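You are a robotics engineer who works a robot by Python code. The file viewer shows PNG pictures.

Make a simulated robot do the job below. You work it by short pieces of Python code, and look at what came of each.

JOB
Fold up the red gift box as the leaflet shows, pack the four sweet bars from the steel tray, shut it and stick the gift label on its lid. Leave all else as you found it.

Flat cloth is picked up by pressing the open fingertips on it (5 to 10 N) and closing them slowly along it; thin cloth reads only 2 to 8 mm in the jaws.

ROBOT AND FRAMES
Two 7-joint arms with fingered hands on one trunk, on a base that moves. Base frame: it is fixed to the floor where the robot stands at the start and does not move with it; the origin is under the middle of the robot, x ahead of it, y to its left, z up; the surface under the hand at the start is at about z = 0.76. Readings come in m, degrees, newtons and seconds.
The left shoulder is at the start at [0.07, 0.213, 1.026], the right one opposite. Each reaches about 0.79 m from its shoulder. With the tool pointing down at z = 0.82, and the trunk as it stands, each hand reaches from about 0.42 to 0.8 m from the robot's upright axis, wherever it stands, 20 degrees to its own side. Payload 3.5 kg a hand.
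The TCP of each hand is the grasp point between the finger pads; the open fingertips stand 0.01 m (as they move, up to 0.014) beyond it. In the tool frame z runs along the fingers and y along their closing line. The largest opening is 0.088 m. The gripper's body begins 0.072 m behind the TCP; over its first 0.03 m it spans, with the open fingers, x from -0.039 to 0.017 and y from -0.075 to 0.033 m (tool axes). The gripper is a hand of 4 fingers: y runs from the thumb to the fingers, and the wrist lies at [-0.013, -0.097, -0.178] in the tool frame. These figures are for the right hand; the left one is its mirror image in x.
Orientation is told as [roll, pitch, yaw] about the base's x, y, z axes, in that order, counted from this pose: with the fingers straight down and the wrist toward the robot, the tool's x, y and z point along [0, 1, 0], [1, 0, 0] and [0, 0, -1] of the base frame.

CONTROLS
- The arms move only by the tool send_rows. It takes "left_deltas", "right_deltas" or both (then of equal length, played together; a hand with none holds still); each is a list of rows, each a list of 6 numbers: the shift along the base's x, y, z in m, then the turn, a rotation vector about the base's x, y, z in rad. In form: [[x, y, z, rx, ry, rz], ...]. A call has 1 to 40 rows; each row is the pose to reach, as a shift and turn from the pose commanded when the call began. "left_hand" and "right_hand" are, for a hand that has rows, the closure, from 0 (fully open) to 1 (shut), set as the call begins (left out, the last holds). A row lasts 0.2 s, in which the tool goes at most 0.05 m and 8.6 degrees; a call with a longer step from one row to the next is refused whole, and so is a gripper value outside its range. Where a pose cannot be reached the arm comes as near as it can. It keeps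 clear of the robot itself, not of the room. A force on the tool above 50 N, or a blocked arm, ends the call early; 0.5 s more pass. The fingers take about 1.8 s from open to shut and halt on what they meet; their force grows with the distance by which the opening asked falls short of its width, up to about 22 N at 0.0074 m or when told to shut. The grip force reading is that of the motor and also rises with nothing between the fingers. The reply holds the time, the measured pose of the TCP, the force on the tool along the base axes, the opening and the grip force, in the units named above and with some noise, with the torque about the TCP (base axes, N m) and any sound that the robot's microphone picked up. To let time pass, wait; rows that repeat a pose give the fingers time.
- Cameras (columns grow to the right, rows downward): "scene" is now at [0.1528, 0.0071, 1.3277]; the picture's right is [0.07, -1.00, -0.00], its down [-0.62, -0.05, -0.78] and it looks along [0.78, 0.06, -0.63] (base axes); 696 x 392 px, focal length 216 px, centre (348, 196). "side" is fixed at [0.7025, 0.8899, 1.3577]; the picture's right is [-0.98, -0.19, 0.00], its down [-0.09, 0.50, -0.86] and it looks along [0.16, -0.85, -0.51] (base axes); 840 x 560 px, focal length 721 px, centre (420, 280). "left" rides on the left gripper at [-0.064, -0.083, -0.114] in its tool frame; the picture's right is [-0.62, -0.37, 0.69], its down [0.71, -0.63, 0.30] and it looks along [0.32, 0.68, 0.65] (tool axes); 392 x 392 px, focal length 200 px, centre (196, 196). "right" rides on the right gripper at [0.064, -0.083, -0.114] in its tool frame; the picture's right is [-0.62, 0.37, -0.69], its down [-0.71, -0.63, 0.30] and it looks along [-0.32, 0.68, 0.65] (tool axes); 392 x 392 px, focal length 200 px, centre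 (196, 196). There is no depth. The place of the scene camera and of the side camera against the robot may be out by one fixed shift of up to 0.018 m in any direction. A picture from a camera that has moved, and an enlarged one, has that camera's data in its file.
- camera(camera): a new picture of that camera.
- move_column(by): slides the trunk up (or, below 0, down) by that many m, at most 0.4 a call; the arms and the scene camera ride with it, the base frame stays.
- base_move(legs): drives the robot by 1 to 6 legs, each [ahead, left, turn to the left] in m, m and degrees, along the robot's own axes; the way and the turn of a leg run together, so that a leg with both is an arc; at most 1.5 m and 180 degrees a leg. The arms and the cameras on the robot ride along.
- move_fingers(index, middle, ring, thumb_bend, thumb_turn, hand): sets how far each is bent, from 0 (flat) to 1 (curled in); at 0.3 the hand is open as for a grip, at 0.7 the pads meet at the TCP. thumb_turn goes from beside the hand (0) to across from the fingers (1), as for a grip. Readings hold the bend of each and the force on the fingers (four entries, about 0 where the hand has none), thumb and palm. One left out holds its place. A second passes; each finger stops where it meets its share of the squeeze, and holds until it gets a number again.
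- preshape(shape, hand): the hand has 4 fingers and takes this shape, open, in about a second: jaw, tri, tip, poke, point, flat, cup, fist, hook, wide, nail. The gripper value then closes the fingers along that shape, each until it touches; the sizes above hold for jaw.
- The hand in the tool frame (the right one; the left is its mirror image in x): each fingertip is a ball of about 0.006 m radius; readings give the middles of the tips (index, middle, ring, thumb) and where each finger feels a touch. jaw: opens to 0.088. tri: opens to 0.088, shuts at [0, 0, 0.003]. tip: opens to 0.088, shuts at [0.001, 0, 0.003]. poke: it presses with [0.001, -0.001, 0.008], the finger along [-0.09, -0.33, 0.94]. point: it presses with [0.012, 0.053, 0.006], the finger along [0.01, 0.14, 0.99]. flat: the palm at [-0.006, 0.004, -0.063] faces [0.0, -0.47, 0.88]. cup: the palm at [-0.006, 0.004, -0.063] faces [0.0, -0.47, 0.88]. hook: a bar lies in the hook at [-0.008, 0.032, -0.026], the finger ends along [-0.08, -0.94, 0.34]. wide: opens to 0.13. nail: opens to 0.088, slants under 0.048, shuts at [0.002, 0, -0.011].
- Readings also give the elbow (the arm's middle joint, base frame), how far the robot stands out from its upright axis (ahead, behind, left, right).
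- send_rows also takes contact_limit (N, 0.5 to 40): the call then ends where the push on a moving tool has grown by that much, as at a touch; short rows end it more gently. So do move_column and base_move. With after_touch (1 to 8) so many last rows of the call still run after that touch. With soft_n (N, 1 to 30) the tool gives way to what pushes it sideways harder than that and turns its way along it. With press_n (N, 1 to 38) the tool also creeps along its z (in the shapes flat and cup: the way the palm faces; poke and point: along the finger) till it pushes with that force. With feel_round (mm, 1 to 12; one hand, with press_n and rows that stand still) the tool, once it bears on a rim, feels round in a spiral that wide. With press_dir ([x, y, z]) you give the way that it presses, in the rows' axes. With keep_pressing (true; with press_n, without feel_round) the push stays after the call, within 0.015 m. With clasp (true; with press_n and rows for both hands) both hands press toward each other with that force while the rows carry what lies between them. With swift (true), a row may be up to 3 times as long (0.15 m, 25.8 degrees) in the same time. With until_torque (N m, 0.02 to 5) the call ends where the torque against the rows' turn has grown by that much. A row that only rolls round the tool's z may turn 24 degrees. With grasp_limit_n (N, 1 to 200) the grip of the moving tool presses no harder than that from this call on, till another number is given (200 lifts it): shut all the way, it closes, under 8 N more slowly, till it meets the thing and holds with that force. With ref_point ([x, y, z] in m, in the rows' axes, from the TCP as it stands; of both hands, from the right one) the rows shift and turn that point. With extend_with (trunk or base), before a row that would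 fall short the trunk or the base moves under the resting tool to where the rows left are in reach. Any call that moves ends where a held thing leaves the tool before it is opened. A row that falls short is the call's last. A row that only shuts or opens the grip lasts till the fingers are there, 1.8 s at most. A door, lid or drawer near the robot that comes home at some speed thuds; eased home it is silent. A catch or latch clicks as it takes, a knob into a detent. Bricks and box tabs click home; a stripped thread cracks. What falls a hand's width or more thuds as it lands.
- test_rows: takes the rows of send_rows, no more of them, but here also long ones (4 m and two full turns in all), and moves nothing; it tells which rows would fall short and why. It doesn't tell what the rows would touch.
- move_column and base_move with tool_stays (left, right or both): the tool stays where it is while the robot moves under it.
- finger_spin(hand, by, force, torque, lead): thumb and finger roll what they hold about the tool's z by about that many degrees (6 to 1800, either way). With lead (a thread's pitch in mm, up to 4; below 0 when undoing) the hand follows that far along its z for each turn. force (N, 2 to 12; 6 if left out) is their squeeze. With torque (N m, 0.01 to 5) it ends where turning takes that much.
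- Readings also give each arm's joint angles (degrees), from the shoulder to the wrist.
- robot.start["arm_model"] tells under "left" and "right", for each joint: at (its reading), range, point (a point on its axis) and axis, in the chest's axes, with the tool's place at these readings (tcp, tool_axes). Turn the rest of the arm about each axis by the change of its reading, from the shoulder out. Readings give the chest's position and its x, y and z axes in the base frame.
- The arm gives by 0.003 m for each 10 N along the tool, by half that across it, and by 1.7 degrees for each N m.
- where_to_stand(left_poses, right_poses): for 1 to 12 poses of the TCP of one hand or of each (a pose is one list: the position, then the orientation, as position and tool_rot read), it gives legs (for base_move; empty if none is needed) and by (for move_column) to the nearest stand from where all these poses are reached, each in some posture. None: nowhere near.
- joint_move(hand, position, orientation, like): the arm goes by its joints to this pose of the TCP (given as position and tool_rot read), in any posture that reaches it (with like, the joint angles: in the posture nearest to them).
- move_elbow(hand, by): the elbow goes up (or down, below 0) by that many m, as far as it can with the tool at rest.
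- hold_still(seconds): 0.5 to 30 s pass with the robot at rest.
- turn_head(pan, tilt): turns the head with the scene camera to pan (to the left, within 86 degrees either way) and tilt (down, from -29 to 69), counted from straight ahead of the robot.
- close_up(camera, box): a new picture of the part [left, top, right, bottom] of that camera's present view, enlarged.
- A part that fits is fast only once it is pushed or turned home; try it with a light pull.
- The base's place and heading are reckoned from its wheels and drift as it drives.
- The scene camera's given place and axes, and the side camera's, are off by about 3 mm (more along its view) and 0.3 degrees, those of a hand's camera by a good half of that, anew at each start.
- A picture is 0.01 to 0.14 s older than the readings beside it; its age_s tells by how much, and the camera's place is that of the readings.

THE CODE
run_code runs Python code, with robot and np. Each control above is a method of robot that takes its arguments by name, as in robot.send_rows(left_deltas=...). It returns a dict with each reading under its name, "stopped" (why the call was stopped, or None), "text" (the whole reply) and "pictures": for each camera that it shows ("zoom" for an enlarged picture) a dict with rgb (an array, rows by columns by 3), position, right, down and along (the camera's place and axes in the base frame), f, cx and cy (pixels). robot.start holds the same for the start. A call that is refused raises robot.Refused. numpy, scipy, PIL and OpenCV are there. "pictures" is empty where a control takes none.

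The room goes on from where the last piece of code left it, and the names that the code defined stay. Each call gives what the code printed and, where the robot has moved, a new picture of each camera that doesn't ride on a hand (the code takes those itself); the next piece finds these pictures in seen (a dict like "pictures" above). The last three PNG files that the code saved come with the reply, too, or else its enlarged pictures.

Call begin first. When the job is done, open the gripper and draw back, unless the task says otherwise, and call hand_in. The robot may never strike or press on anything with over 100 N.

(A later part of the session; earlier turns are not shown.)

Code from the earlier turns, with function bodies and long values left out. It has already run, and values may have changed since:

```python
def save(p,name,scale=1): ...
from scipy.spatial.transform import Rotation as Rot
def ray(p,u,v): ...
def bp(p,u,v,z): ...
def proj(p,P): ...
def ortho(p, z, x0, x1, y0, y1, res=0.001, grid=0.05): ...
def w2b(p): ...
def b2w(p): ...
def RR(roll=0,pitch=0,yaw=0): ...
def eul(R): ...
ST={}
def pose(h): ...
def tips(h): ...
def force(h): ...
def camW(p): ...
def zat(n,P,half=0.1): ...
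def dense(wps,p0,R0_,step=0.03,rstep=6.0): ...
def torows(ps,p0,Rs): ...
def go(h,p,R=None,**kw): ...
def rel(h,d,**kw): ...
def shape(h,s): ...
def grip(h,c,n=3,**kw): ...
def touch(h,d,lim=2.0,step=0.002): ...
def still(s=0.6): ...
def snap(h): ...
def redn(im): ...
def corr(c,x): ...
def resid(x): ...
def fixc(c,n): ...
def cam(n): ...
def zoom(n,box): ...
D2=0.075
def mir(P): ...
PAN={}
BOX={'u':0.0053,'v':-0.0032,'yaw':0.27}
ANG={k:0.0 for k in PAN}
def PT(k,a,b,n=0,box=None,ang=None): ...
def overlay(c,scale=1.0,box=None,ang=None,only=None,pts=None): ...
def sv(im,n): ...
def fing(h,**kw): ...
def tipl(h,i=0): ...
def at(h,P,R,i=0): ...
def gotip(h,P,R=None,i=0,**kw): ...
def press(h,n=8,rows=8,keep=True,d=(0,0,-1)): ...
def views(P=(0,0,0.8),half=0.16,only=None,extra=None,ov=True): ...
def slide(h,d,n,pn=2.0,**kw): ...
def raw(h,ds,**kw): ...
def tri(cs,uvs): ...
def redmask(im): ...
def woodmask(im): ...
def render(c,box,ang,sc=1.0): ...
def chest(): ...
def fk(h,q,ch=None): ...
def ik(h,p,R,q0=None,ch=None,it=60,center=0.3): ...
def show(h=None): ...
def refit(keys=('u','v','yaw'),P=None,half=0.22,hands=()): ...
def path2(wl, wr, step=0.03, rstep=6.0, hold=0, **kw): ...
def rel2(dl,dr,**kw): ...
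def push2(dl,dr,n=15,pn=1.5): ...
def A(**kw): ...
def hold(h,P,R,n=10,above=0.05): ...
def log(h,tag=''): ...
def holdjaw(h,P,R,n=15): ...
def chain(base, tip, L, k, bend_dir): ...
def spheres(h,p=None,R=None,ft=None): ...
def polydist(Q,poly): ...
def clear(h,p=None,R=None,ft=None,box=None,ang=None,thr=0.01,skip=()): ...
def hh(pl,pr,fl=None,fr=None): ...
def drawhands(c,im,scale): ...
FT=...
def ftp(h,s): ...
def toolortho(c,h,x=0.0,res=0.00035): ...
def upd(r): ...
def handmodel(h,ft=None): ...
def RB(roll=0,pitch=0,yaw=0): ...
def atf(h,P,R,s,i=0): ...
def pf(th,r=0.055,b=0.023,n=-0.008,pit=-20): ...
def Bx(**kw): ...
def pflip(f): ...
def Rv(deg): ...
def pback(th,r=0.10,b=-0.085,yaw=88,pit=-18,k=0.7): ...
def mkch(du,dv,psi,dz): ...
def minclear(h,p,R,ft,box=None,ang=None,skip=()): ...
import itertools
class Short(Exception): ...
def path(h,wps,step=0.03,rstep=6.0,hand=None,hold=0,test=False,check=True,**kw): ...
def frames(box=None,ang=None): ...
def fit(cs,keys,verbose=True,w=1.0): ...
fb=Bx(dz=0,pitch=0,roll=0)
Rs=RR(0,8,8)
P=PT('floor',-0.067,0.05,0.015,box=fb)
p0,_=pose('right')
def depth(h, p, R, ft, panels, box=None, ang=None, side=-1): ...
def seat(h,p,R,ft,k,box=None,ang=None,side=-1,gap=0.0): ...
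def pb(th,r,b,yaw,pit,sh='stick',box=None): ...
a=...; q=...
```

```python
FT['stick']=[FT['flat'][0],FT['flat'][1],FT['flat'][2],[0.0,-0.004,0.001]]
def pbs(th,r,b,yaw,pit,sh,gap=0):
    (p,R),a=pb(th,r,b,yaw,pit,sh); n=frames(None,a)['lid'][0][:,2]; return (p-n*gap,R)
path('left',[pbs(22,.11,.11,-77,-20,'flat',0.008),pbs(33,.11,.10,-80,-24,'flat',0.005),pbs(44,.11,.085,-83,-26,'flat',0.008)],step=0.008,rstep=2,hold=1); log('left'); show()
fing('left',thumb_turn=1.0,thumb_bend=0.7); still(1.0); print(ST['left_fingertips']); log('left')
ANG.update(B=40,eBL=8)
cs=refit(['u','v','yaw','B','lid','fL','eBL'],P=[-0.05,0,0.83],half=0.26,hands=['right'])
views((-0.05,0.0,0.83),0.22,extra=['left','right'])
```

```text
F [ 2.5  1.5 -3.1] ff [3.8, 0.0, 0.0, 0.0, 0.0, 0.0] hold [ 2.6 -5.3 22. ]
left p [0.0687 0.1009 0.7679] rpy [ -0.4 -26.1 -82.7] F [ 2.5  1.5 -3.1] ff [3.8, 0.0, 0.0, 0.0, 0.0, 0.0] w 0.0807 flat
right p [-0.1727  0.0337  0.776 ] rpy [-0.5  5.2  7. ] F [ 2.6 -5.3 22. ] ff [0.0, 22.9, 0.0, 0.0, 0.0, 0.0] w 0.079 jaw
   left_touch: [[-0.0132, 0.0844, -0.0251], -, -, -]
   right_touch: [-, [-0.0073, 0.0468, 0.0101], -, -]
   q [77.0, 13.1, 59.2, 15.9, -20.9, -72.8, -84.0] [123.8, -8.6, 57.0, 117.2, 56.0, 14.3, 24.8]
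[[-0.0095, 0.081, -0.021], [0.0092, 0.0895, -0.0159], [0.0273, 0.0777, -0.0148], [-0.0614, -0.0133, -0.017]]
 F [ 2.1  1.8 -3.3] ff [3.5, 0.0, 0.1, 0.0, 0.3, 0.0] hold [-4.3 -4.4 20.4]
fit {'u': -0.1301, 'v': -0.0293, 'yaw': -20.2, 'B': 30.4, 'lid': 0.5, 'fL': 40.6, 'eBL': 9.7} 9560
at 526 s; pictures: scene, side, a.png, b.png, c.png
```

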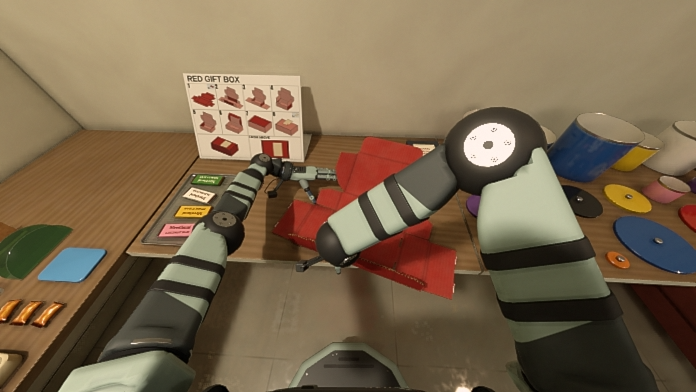

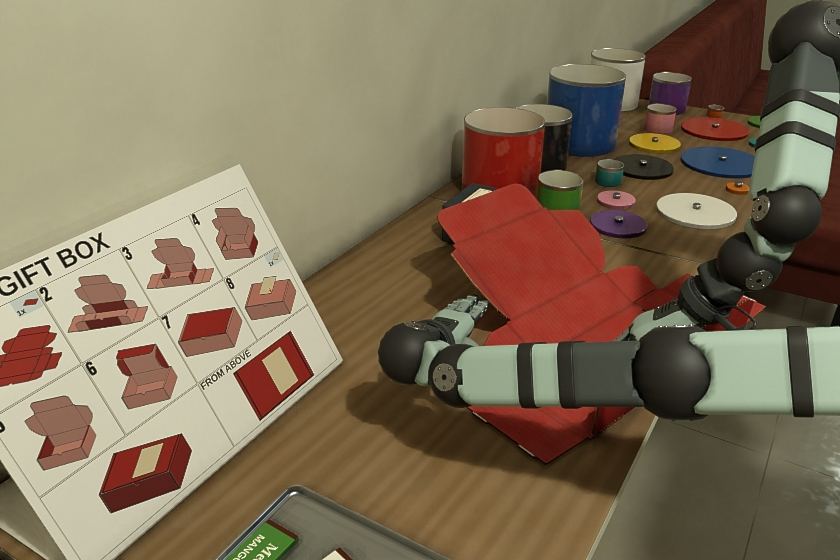

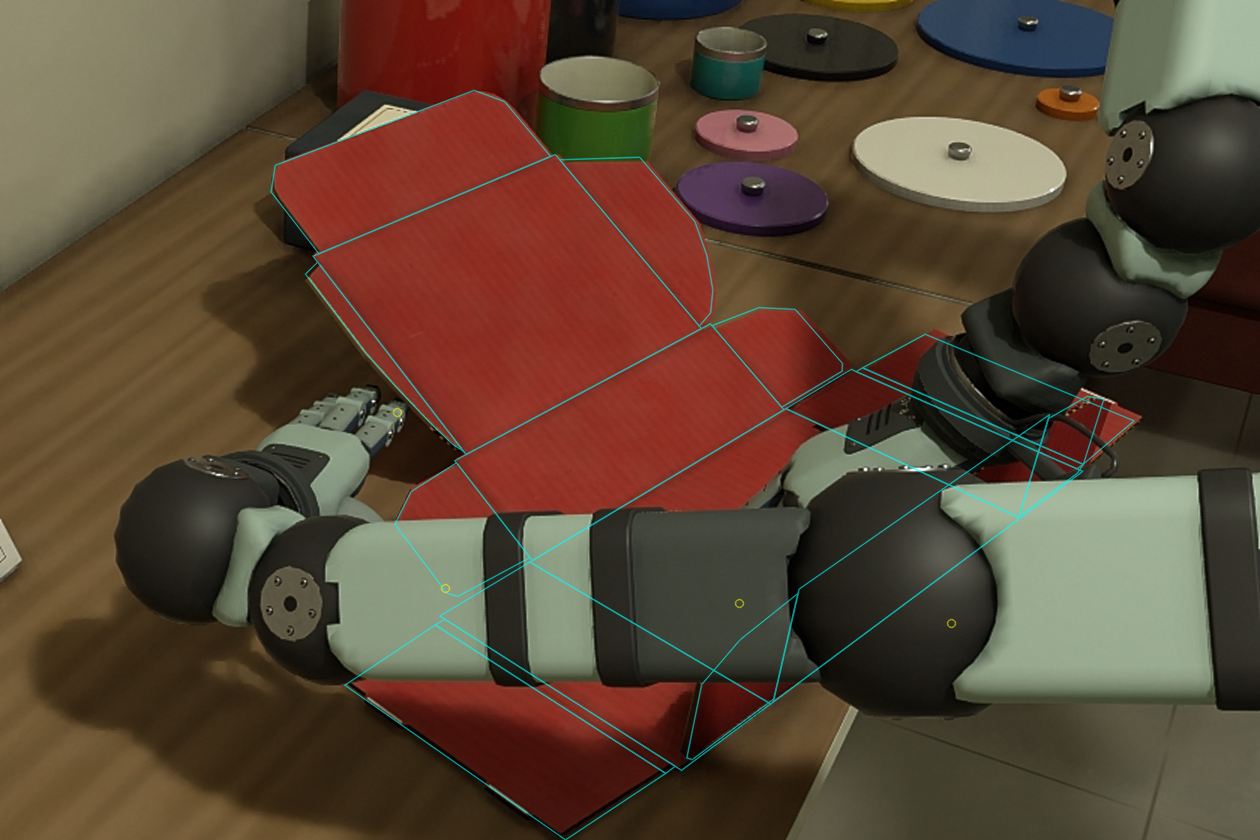

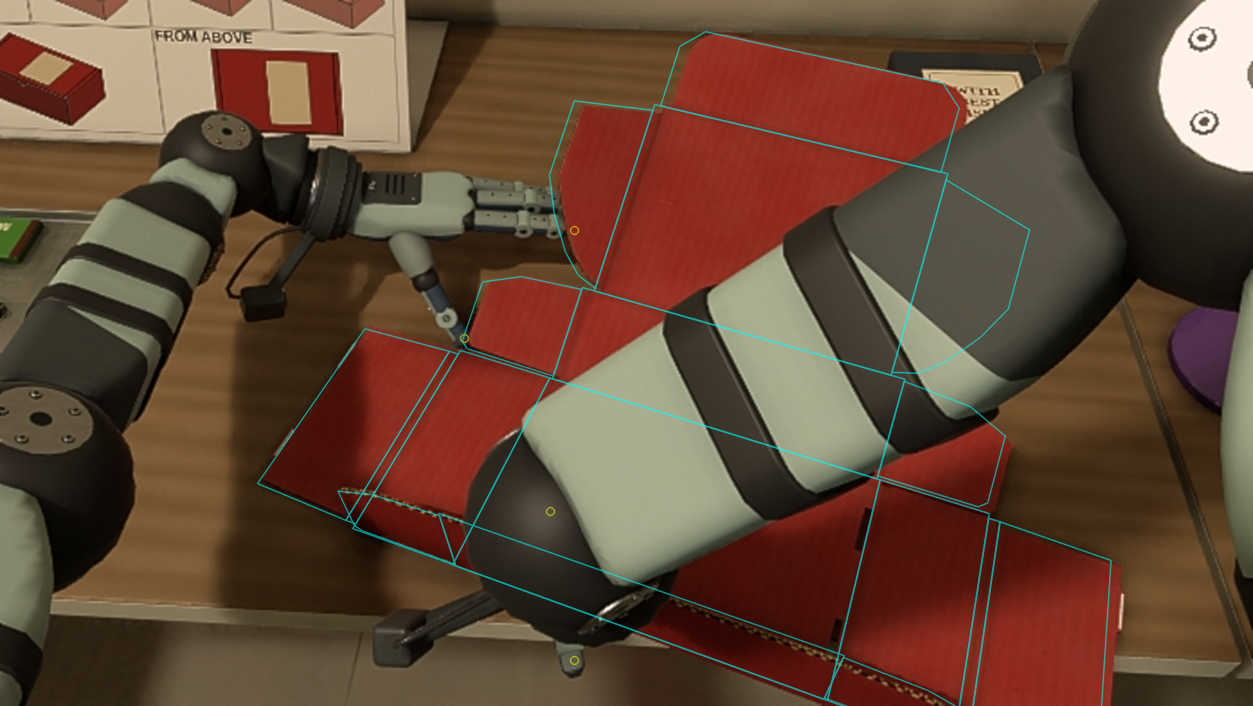

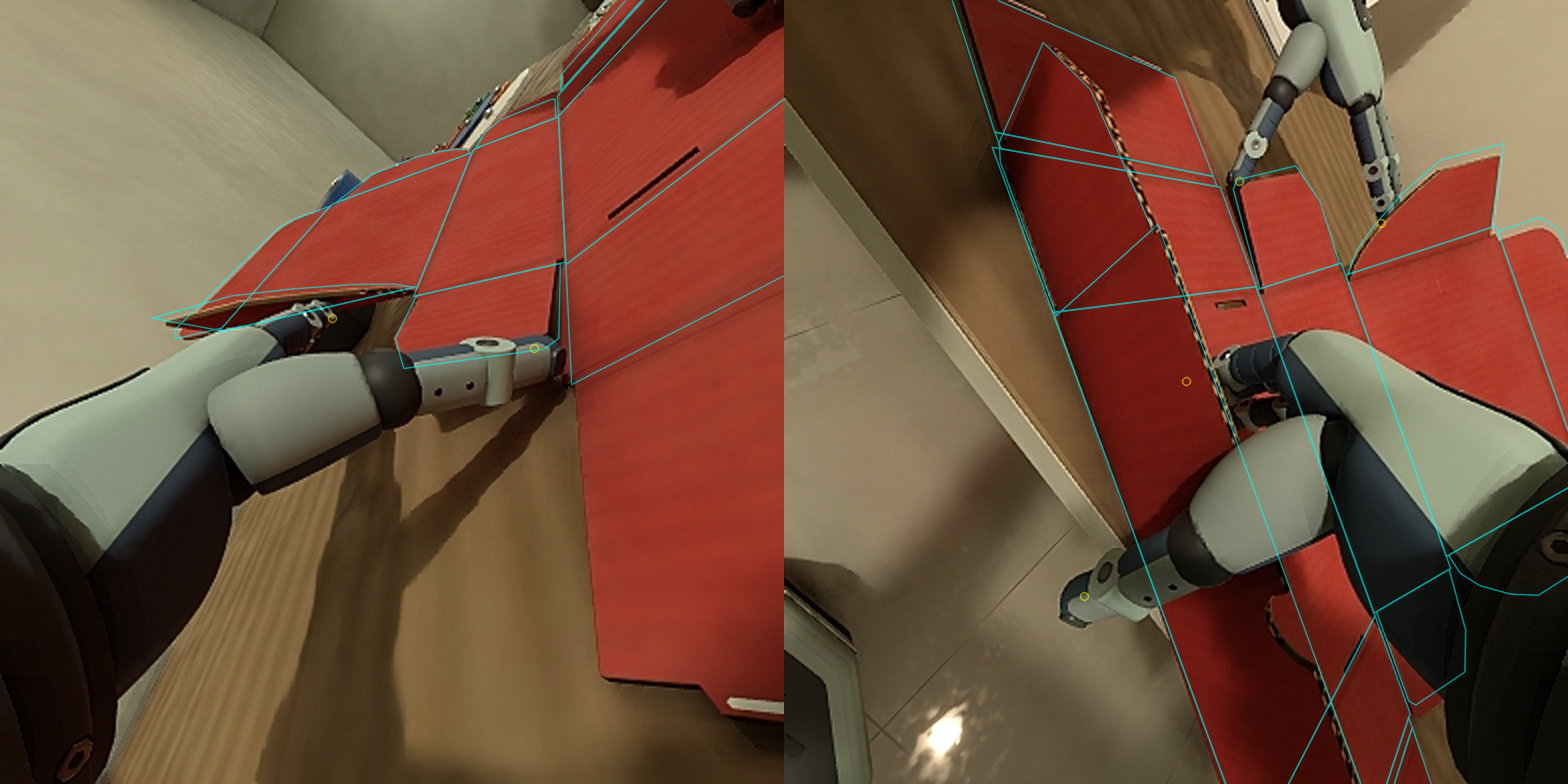

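```python
still(0.5); print(ST['left_fingertips'],ST['left_bend'],tips('left'))
shape('left','flat'); still(1.5); print(ST['left_fingertips']); log('left')
T0=tips('left')[0]; R=pose('left')[1]
path('left',[at('left',[0.055,0.05,0.805],RR(0,-24,-81)),at('left',[0.057,0.07,0.79],RR(0,-20,-78))],step=0.006,rstep=2); log('left'); print(T0)
ANG.update(B=18,fL=20); BOX['yaw']=-14; BOX['u']=-0.122
cs=refit(['u','v','yaw','B','lid','fL','eBL'],P=[-0.05,0,0.83],half=0.26,hands=['right'])
views((-0.05,0.0,0.83),0.22,extra=['left','right'])
```

```text
[[-0.0108, 0.0813, -0.0217], [0.0092, 0.0895, -0.0159], [0.0273, 0.0787, -0.0153], [-0.0606, -0.0148, -0.0156]] [0.0, 0.0, 0.02, 0.33, 0.33] [[0.0653 0.0383 0.823 ]
 [0.0864 0.0308 0.8213]
 [0.1032 0.0424 0.8159]
 [0.0056 0.1154 0.7756]]
[[-0.0111, 0.0814, -0.0209], [0.0092, 0.0895, -0.0159], [0.0264, 0.0802, -0.0172], [-0.0342, 0.0478, -0.0401]]
 F [ 0.1  0.9 -2.3] ff [2.0, 0.1, 0.0, 0.0, 0.0, 0.2] hold [-3.7 -4.6 20.6]
 F [-0.6  0.2  0. ] ff [0.0, 0.0, 0.0, 0.1, 0.0, 0.0] hold [-3.4 -4.  20.5]
[0.0643 0.0361 0.8209]
fit {'u': -0.1328, 'v': -0.0286, 'yaw': -23.1, 'B': 19.8, 'lid': -1.9, 'fL': 30.4, 'eBL': 17.4} 9211
at 542 s; pictures: scene, side, a.png, b.png, c.png
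```

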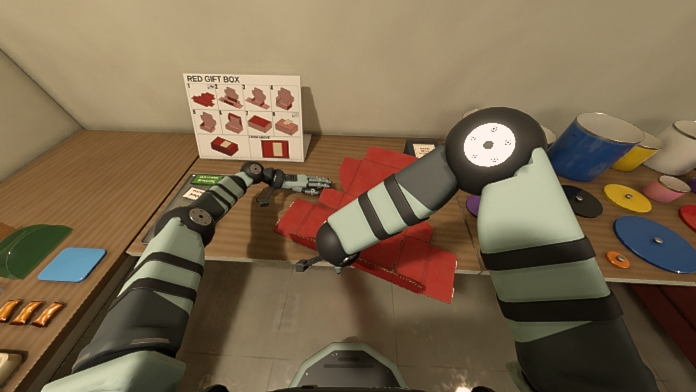

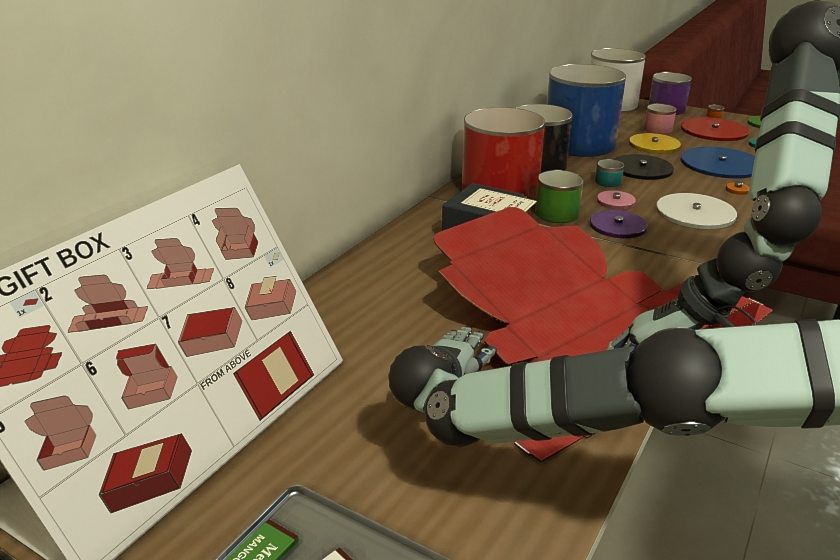

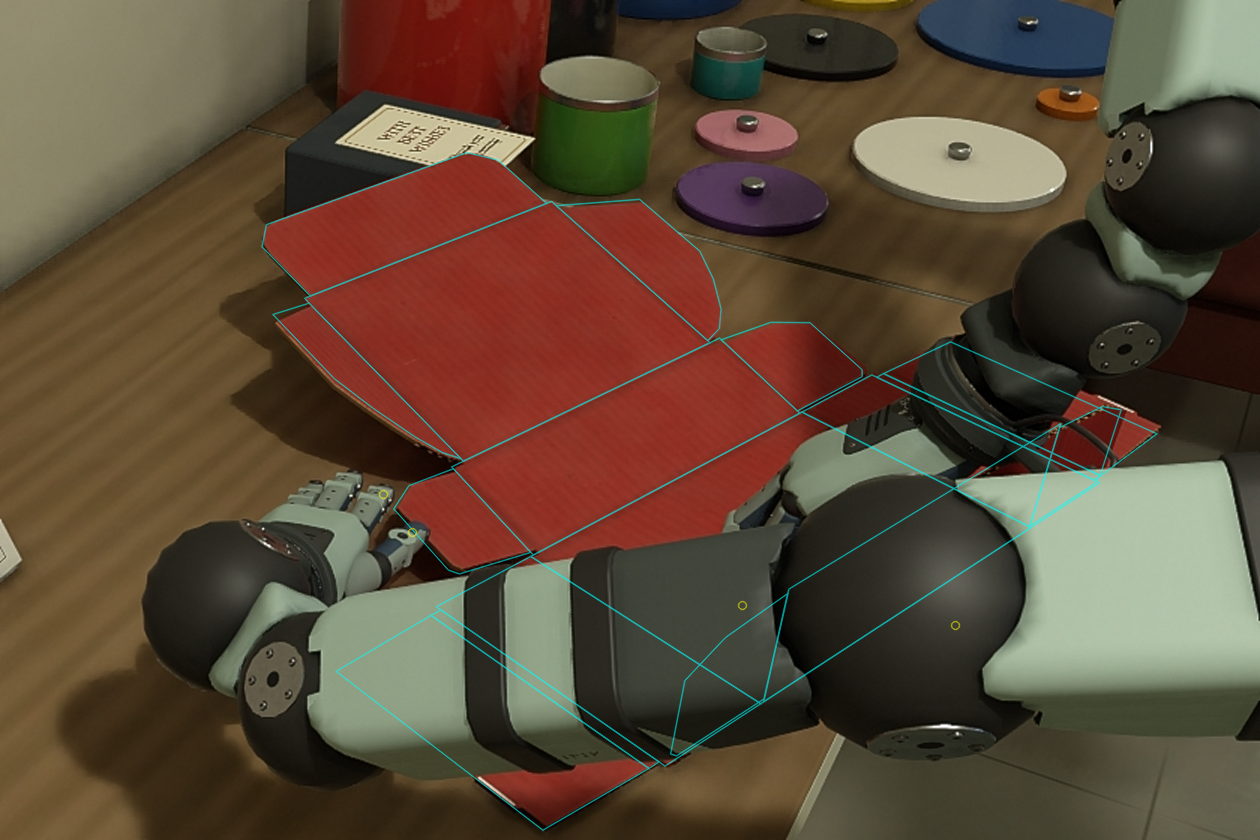

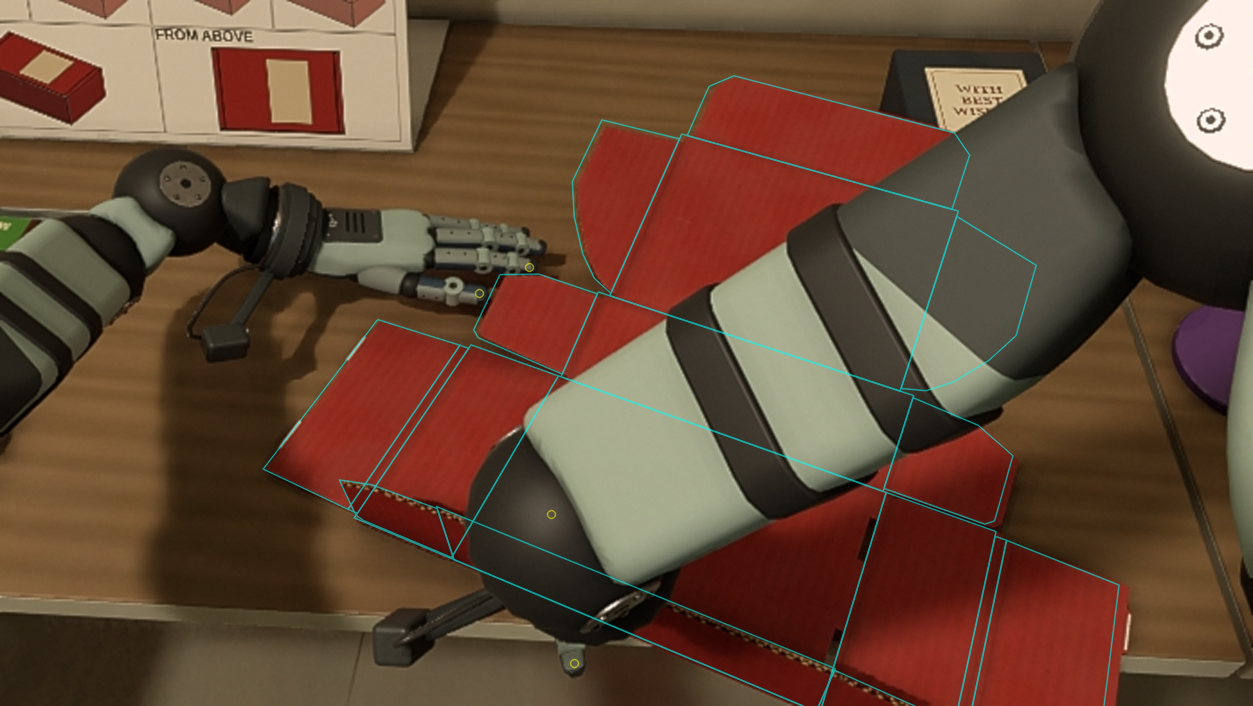

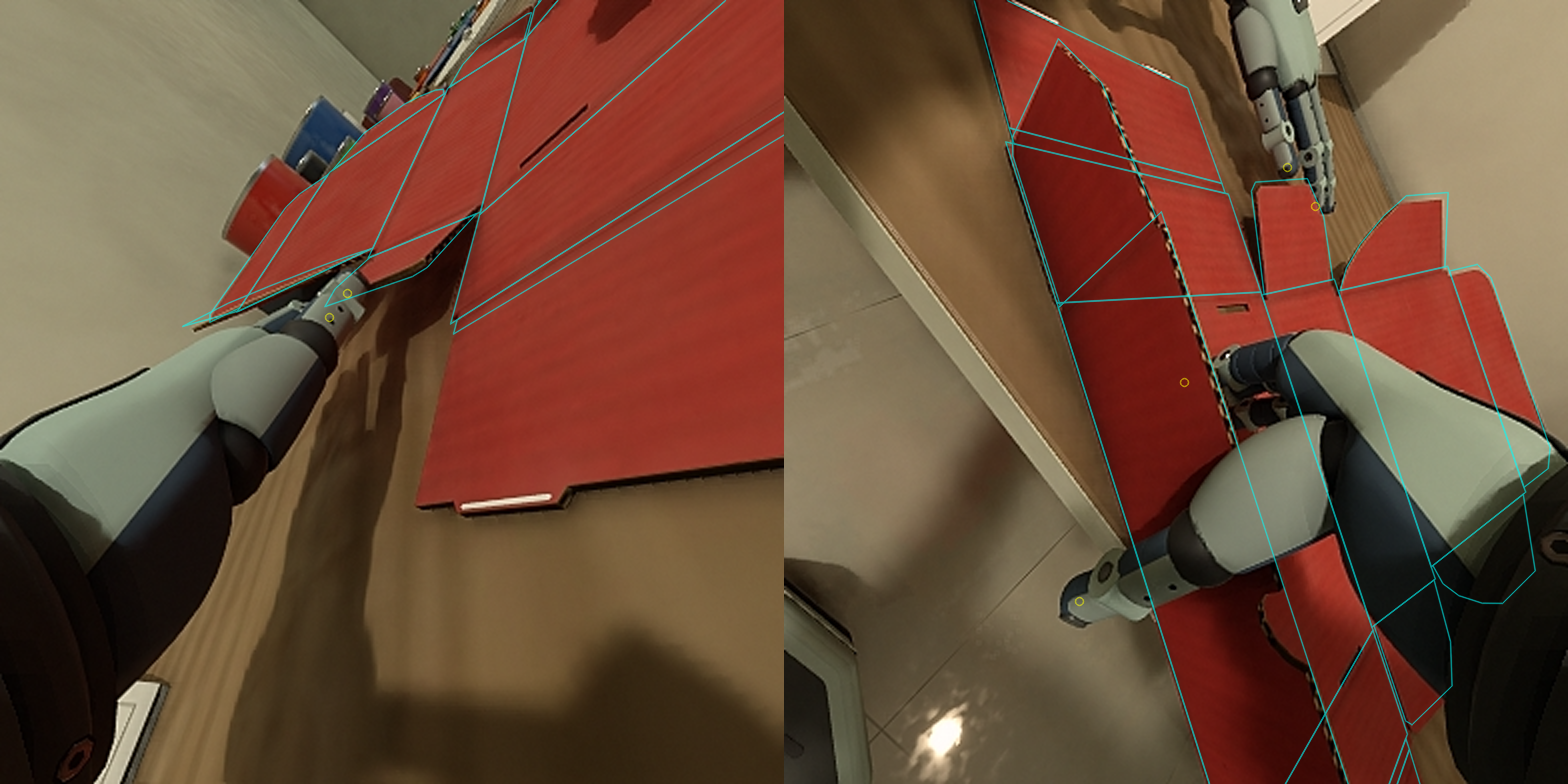

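```python
rel('left',[0,0.08,0.05],step=0.015); shape('left','point'); still(1.0)
piv=tips('right')[1]; print(piv)
P=PT('floor',0.082,0.225); R=RR(0,0,-30)
path('left',[at('left',[P[0],P[1],0.83],R),at('left',[P[0],P[1],0.777],R)],step=0.02); touch('left',[0,0,-0.02],2.5,0.001)
press('right',8,6)
def rotabout(P,c,deg):
    return c+Rot.from_euler('z',deg,degrees=True).apply(np.asarray(P)-c)
t0=tips('left')[0]; c=np.array([piv[0],piv[1],t0[2]])
ds=[rotabout(t0,c,d)-t0 for d in np.linspace(1.5,37,26)]
raw('left',ds,press_n=1.5,press_dir=[0,0,-1]); show()
cb=rotabout([BOX['u'],BOX['v'],t0[2]],c,34); BOX.update(u=cb[0],v=cb[1],yaw=BOX['yaw']+34)
rel('left',[0.005,0.0,0.02],step=0.01); rel('left',[0,0.05,0.08])
cs=refit(['u','v','yaw','B','lid','fL','eBL'],P=[-0.05,0,0.83],half=0.26,hands=['right','left'])
views((-0.05,0.0,0.83),0.22,extra=['left','right'])
```

```text
[-0.1279  0.0322  0.769 ]
stopped: stopped in row 18 (left hand): the force on the tool changed by as much as was asked; the 
left p [-0.1079  0.2584  0.7646] rpy [  0.   -0.4 -30. ] F [ 2.3 -0.1  2. ] ff [3.3, 0.0, 0.1, 0.1, 0.0, 0.0] w 0.0 point
right p [-0.1793  0.0363  0.7783] rpy [-0.1  7.2  7.6] F [-1.1  0.2  7.5] ff [0.0, 7.1, 0.1, 0.0, 0.5, 0.1] w 0.0776 jaw
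   left_touch: [[-0.0131, 0.0504, 0.0022], -, -, -]
   right_touch: [-, [-0.008, 0.0528, 0.0089], -, [0.003, -0.0268, -0.0487]]
   q [135.2, 18.8, -16.1, 118.9, -28.8, 9.1, -53.8] [124.1, -7.6, 57.5, 117.3, 54.9, 12.3, 23.4]
fit {'u': -0.1175, 'v': -0.0288, 'yaw': 5.7, 'B': 6.2, 'lid': 4.2, 'fL': 29.7, 'eBL': 66.7} 15193
at 578 s; pictures: scene, side, a.png, b.png, c.png
```

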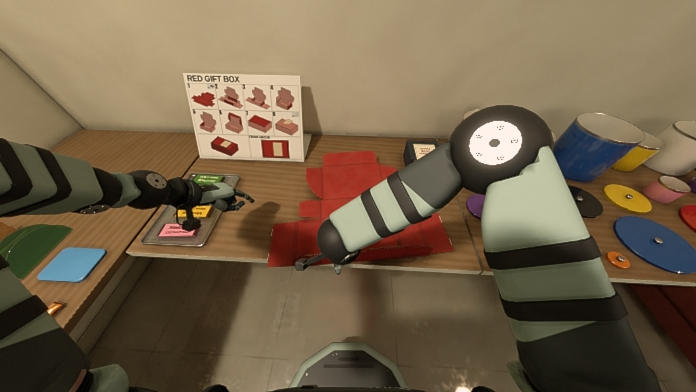

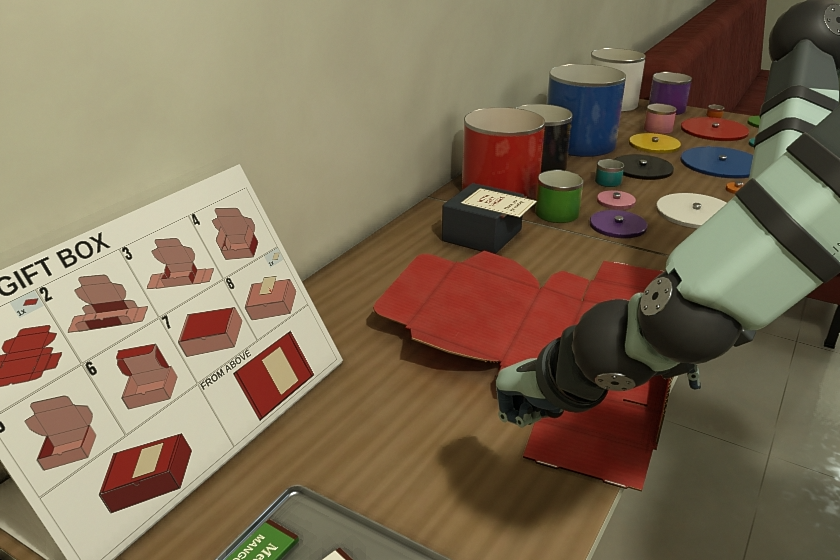

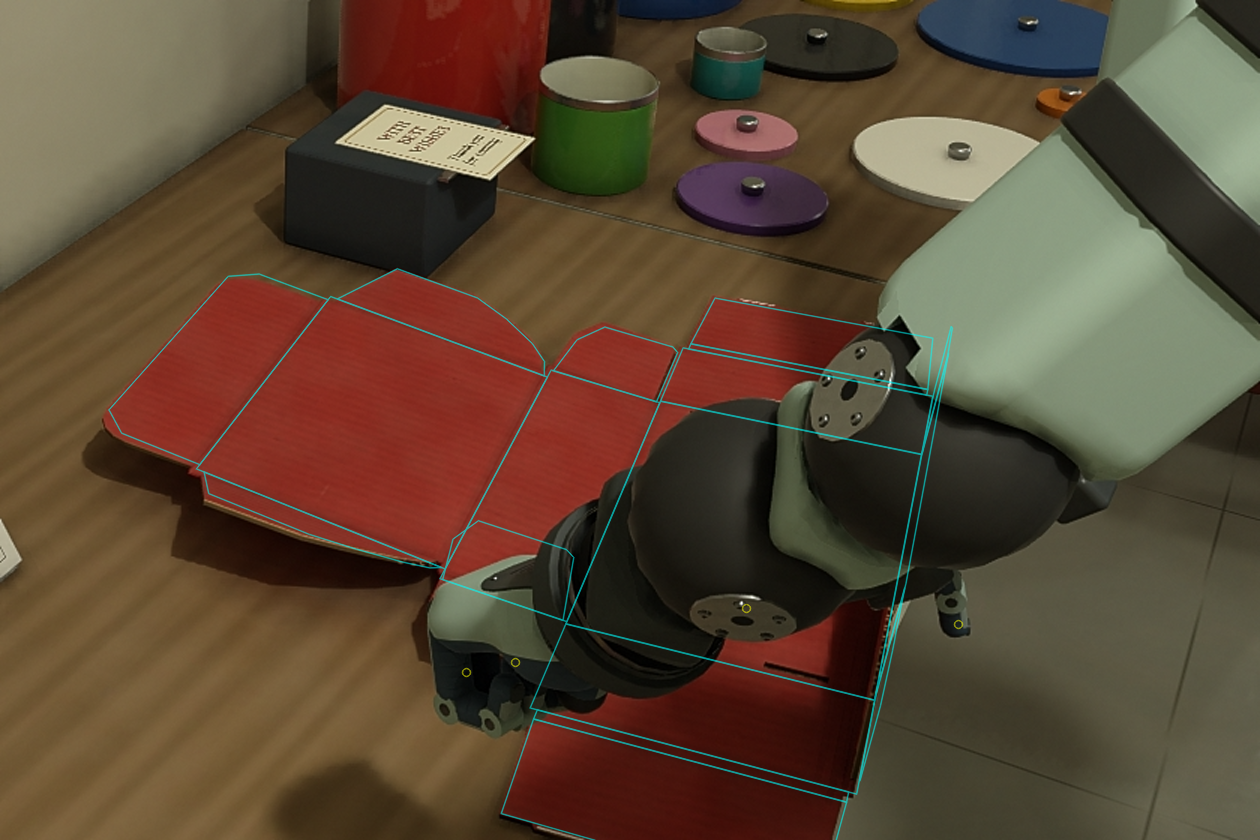

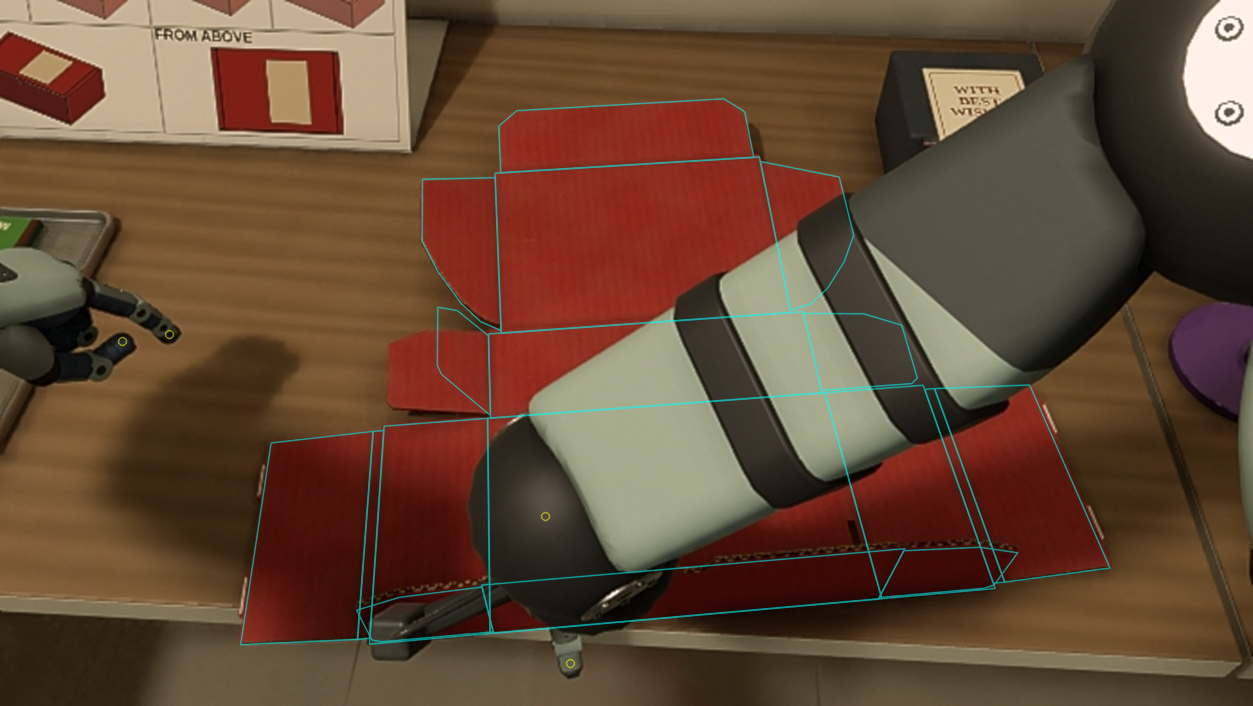

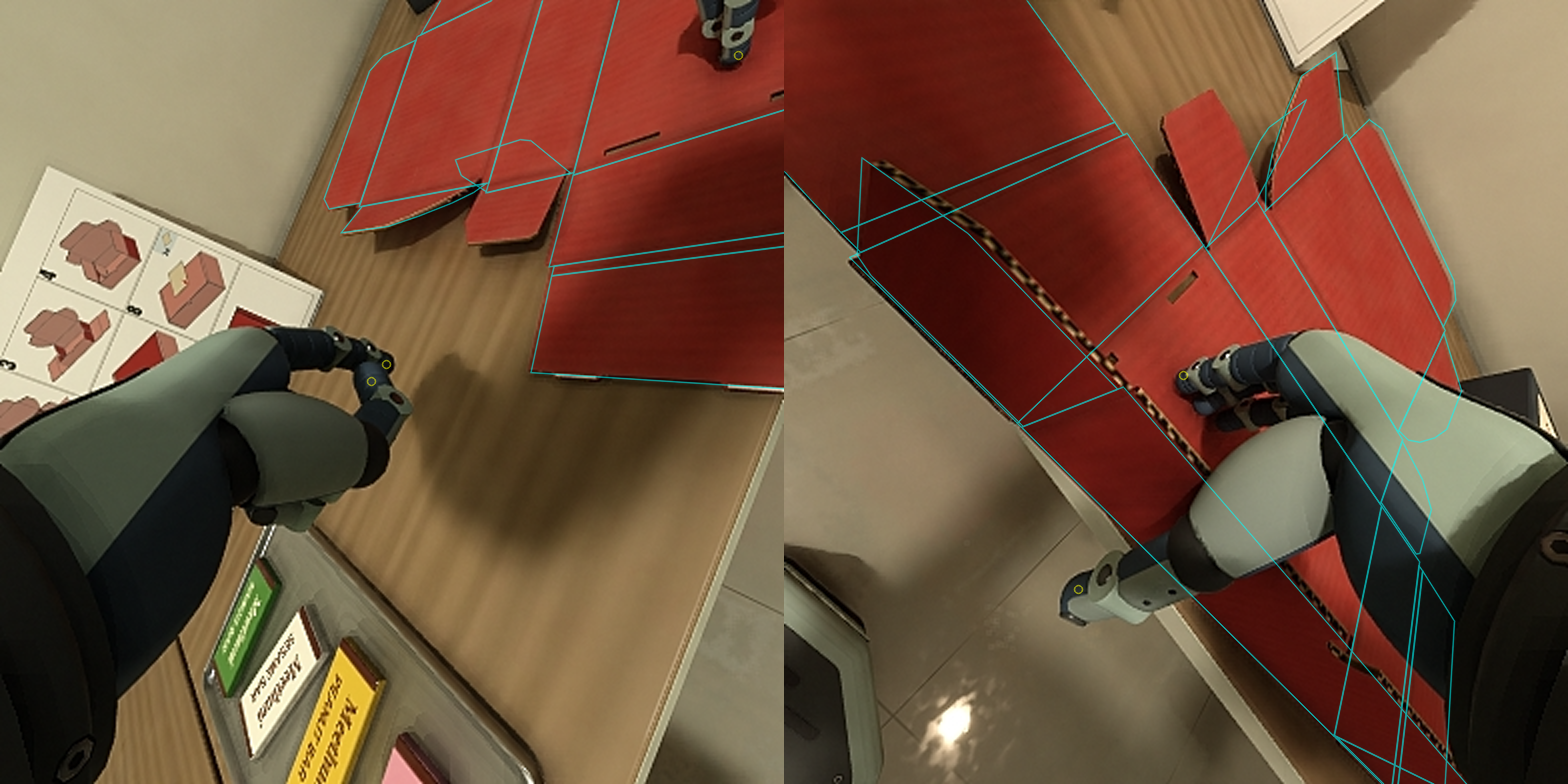

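```python
ANG.update(eBL=12,fL=20,B=7,lid=2,F=90)
cs=refit(['u','v','yaw','B','lid','fL','eBL','F'],P=[-0.05,0,0.83],half=0.26,hands=['right','left'])
for yaw,aa,rho in itertools.product((35,50,65),(-0.025,-0.015),(0,-8)):
    pr=(PT('floor',aa,0.02,0.008),Rv(rho)@RB(0,-1.5,yaw)); q,e1,e2,m=ik('right',*pr)
    c=clear('right',*pr,ftp('right','jaw'),None,A(B=125,lid=5,F=90),thr=0.015); c.pop('floor',0); c.pop('table',0)
    print(yaw,aa,rho,c,q.round(),round(m),np.round(fk('right',q)[2][4],3))
```

```text
fit {'u': -0.1163, 'v': -0.0289, 'yaw': 5.6, 'B': 7.4, 'lid': 2.6, 'fL': 19.2, 'eBL': 21.6, 'F': 93.2} 11544
35 -0.025 0 {'F': ('t2', 2), 'B': ('r1', 3), 'lid': ('wrist', -9), 'T': ('wrist', -17)} [111.  24.  56. 122.  35.  26. -42.] 22 [-0.215 -0.118  1.012]
35 -0.025 -8 {'F': ('t1', 0), 'B': ('r1', 5), 'lid': ('palm', 1), 'T': ('wrist', 9)} [110.  25.  55. 127.  32.  39. -45.] 17 [-0.232 -0.121  0.999]
35 -0.015 0 {'F': ('t2', 12), 'B': ('r1', -6), 'lid': ('wrist', -17), 'T': ('wrist', -25)} [111.  24.  56. 120.  34.  25. -43.] 24 [-0.207 -0.117  1.011]
35 -0.015 -8 {'F': ('t1', 10), 'B': ('r1', -5), 'lid': ('palm', -6), 'T': ('wrist', 1)} [110.  24.  55. 124.  31.  37. -47.] 20 [-0.224 -0.121  0.998]
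50 -0.025 0 {'F': ('t2', 11), 'B': ('r1', 6), 'lid': ('wrist', -22), 'T': ('wrist', -33), 'fR': ('wrist', 12)} [111.  28.  53. 119.  25.  15. -62.] 25 [-0.197 -0.142  1.006]
50 -0.025 -8 {'F': ('t1', 6), 'B': ('r1', 9), 'lid': ('wrist', -2), 'T': ('wrist', -9)} [111.  29.  51. 124.  20.  26. -67.] 20 [-0.215 -0.147  0.995]
50 -0.015 0 {'B': ('r1', -3), 'lid': ('wrist', -32), 'T': ('wrist', -41), 'fR': ('wrist', 7)} [112.  27.  53. 117.  24.  13. -63.] 27 [-0.19  -0.141  1.006]
50 -0.015 -8 {'B': ('r1', -1), 'lid': ('wrist', -10), 'T': ('wrist', -16)} [111.  28.  51. 122.  20.  24. -67.] 22 [-0.207 -0.146  0.995]
65 -0.025 0 {'B': ('r1', 13), 'lid': ('wrist', -36), 'T': ('wrist', -36), 'fR': ('wrist', -6)} [113.  28.  50. 114.  18.   1. -77.] 30 [-0.178 -0.154  1.003]
65 -0.025 -8 {'F': ('t1', 14), 'lid': ('wrist', -21), 'T': ('wrist', -29), 'fR': ('wrist', 1)} [113.  29.  48. 120.  15.  12. -82.] 24 [-0.197 -0.159  0.996]
65 -0.015 0 {'B': ('r1', 3), 'lid': ('wrist', -36), 'T': ('wrist', -26), 'fR': ('wrist', -6)} [112.  27.  49. 112.  17.  -0. -77.] 32 [-0.17  -0.153  1.003]
65 -0.015 -8 {'B': ('r1', 7), 'lid': ('wrist', -31), 'T': ('wrist', -37), 'fR': ('wrist', -5)} [113.  28.  48. 117.  14.  10. -82.] 27 [-0.189 -0.158  0.995]
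at 581 s; pictures: 650_zoom.png, 652_zoom.png
```

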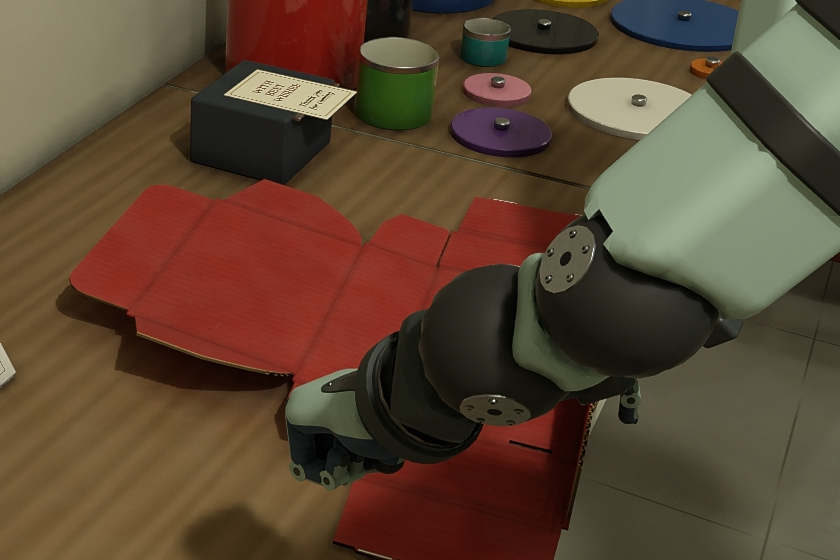

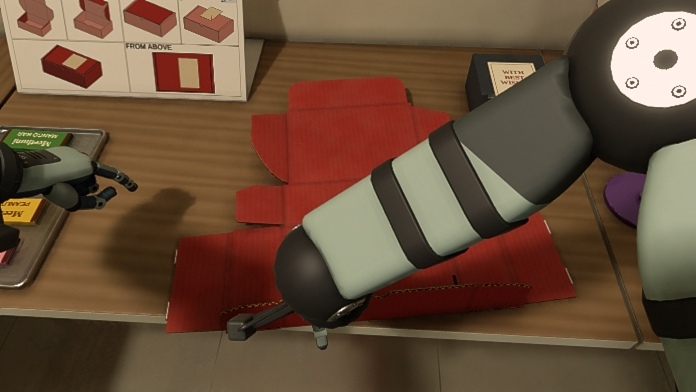

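```python
ANG['F']=90
rel('right',[0.004,0,0.03],step=0.01); rel('right',[0,0,0.05])
pr=(PT('floor',-0.02,0.025,0.008),Rv(-4)@RB(0,-0.5,55))
path('right',[(pr[0]+[0,0,0.085],pr[1]),(pr[0]+[0,0,0.012],pr[1])],step=0.02); touch('right',[0,0,-0.02],3,0.001); press('right',20,8); show('right')
shape('left','flat'); still(1.0)
cs=refit(['u','v','yaw','B','lid','fL','eBL'],P=[-0.05,0,0.83],half=0.26,hands=['right','left'])
Q=PT('lid',D2+0.135,0.125); R=RR(0,-18,-66); pl=at('left',[Q[0],Q[1],0.7715],R)
print(Q,depth('left',*pl,None,['lid','fL','eBL']),clear('left',*pl,thr=0.02),ik('left',*pl))
views((-0.0,0.0,0.8),0.22,extra=['left','right'])
```

```text
stopped: stopped in row 15 (right hand): the force on the tool changed by as much as was asked; the
right p [-0.139  -0.0026  0.7688] rpy [-3.3 -2.  60.4] F [-1.1 -0.9 22.2] ff [0.1, 3.0, 0.0, 0.0, 18.3, 0.0] w 0.0803 jaw
   right_touch: [-, [-0.0049, 0.053, 0.0095], -, [0.0015, -0.0581, 0.0049]]
   q [152.8, 18.6, -25.4, 116.5, -29.2, -10.3, -51.0] [114.5, 23.6, 48.7, 118.5, 19.3, 14.7, -65.4]
fit {'u': -0.112, 'v': -0.0308, 'yaw': 6.9, 'B': 7.6, 'lid': 1.2, 'fL': 13.0, 'eBL': 21.6} 14963
[0.08   0.1184 0.7823] {'fL': (0.0077, 'r1', 0.239, 0.164)} {'lid': ('i3', 16), 'fL': ('r1', -8), 'table': ('m3', 0)} (array([ 87.7841,  26.3396,  29.0997,  42.073 , -37.4749, -42.3238, -66.1195]), np.float64(2.242025235105681e-16), np.float64(2.956244517644571e-14), np.float64(40.07303902895561))
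at 602 s; pictures: scene, side, a.png, b.png, c.png
```

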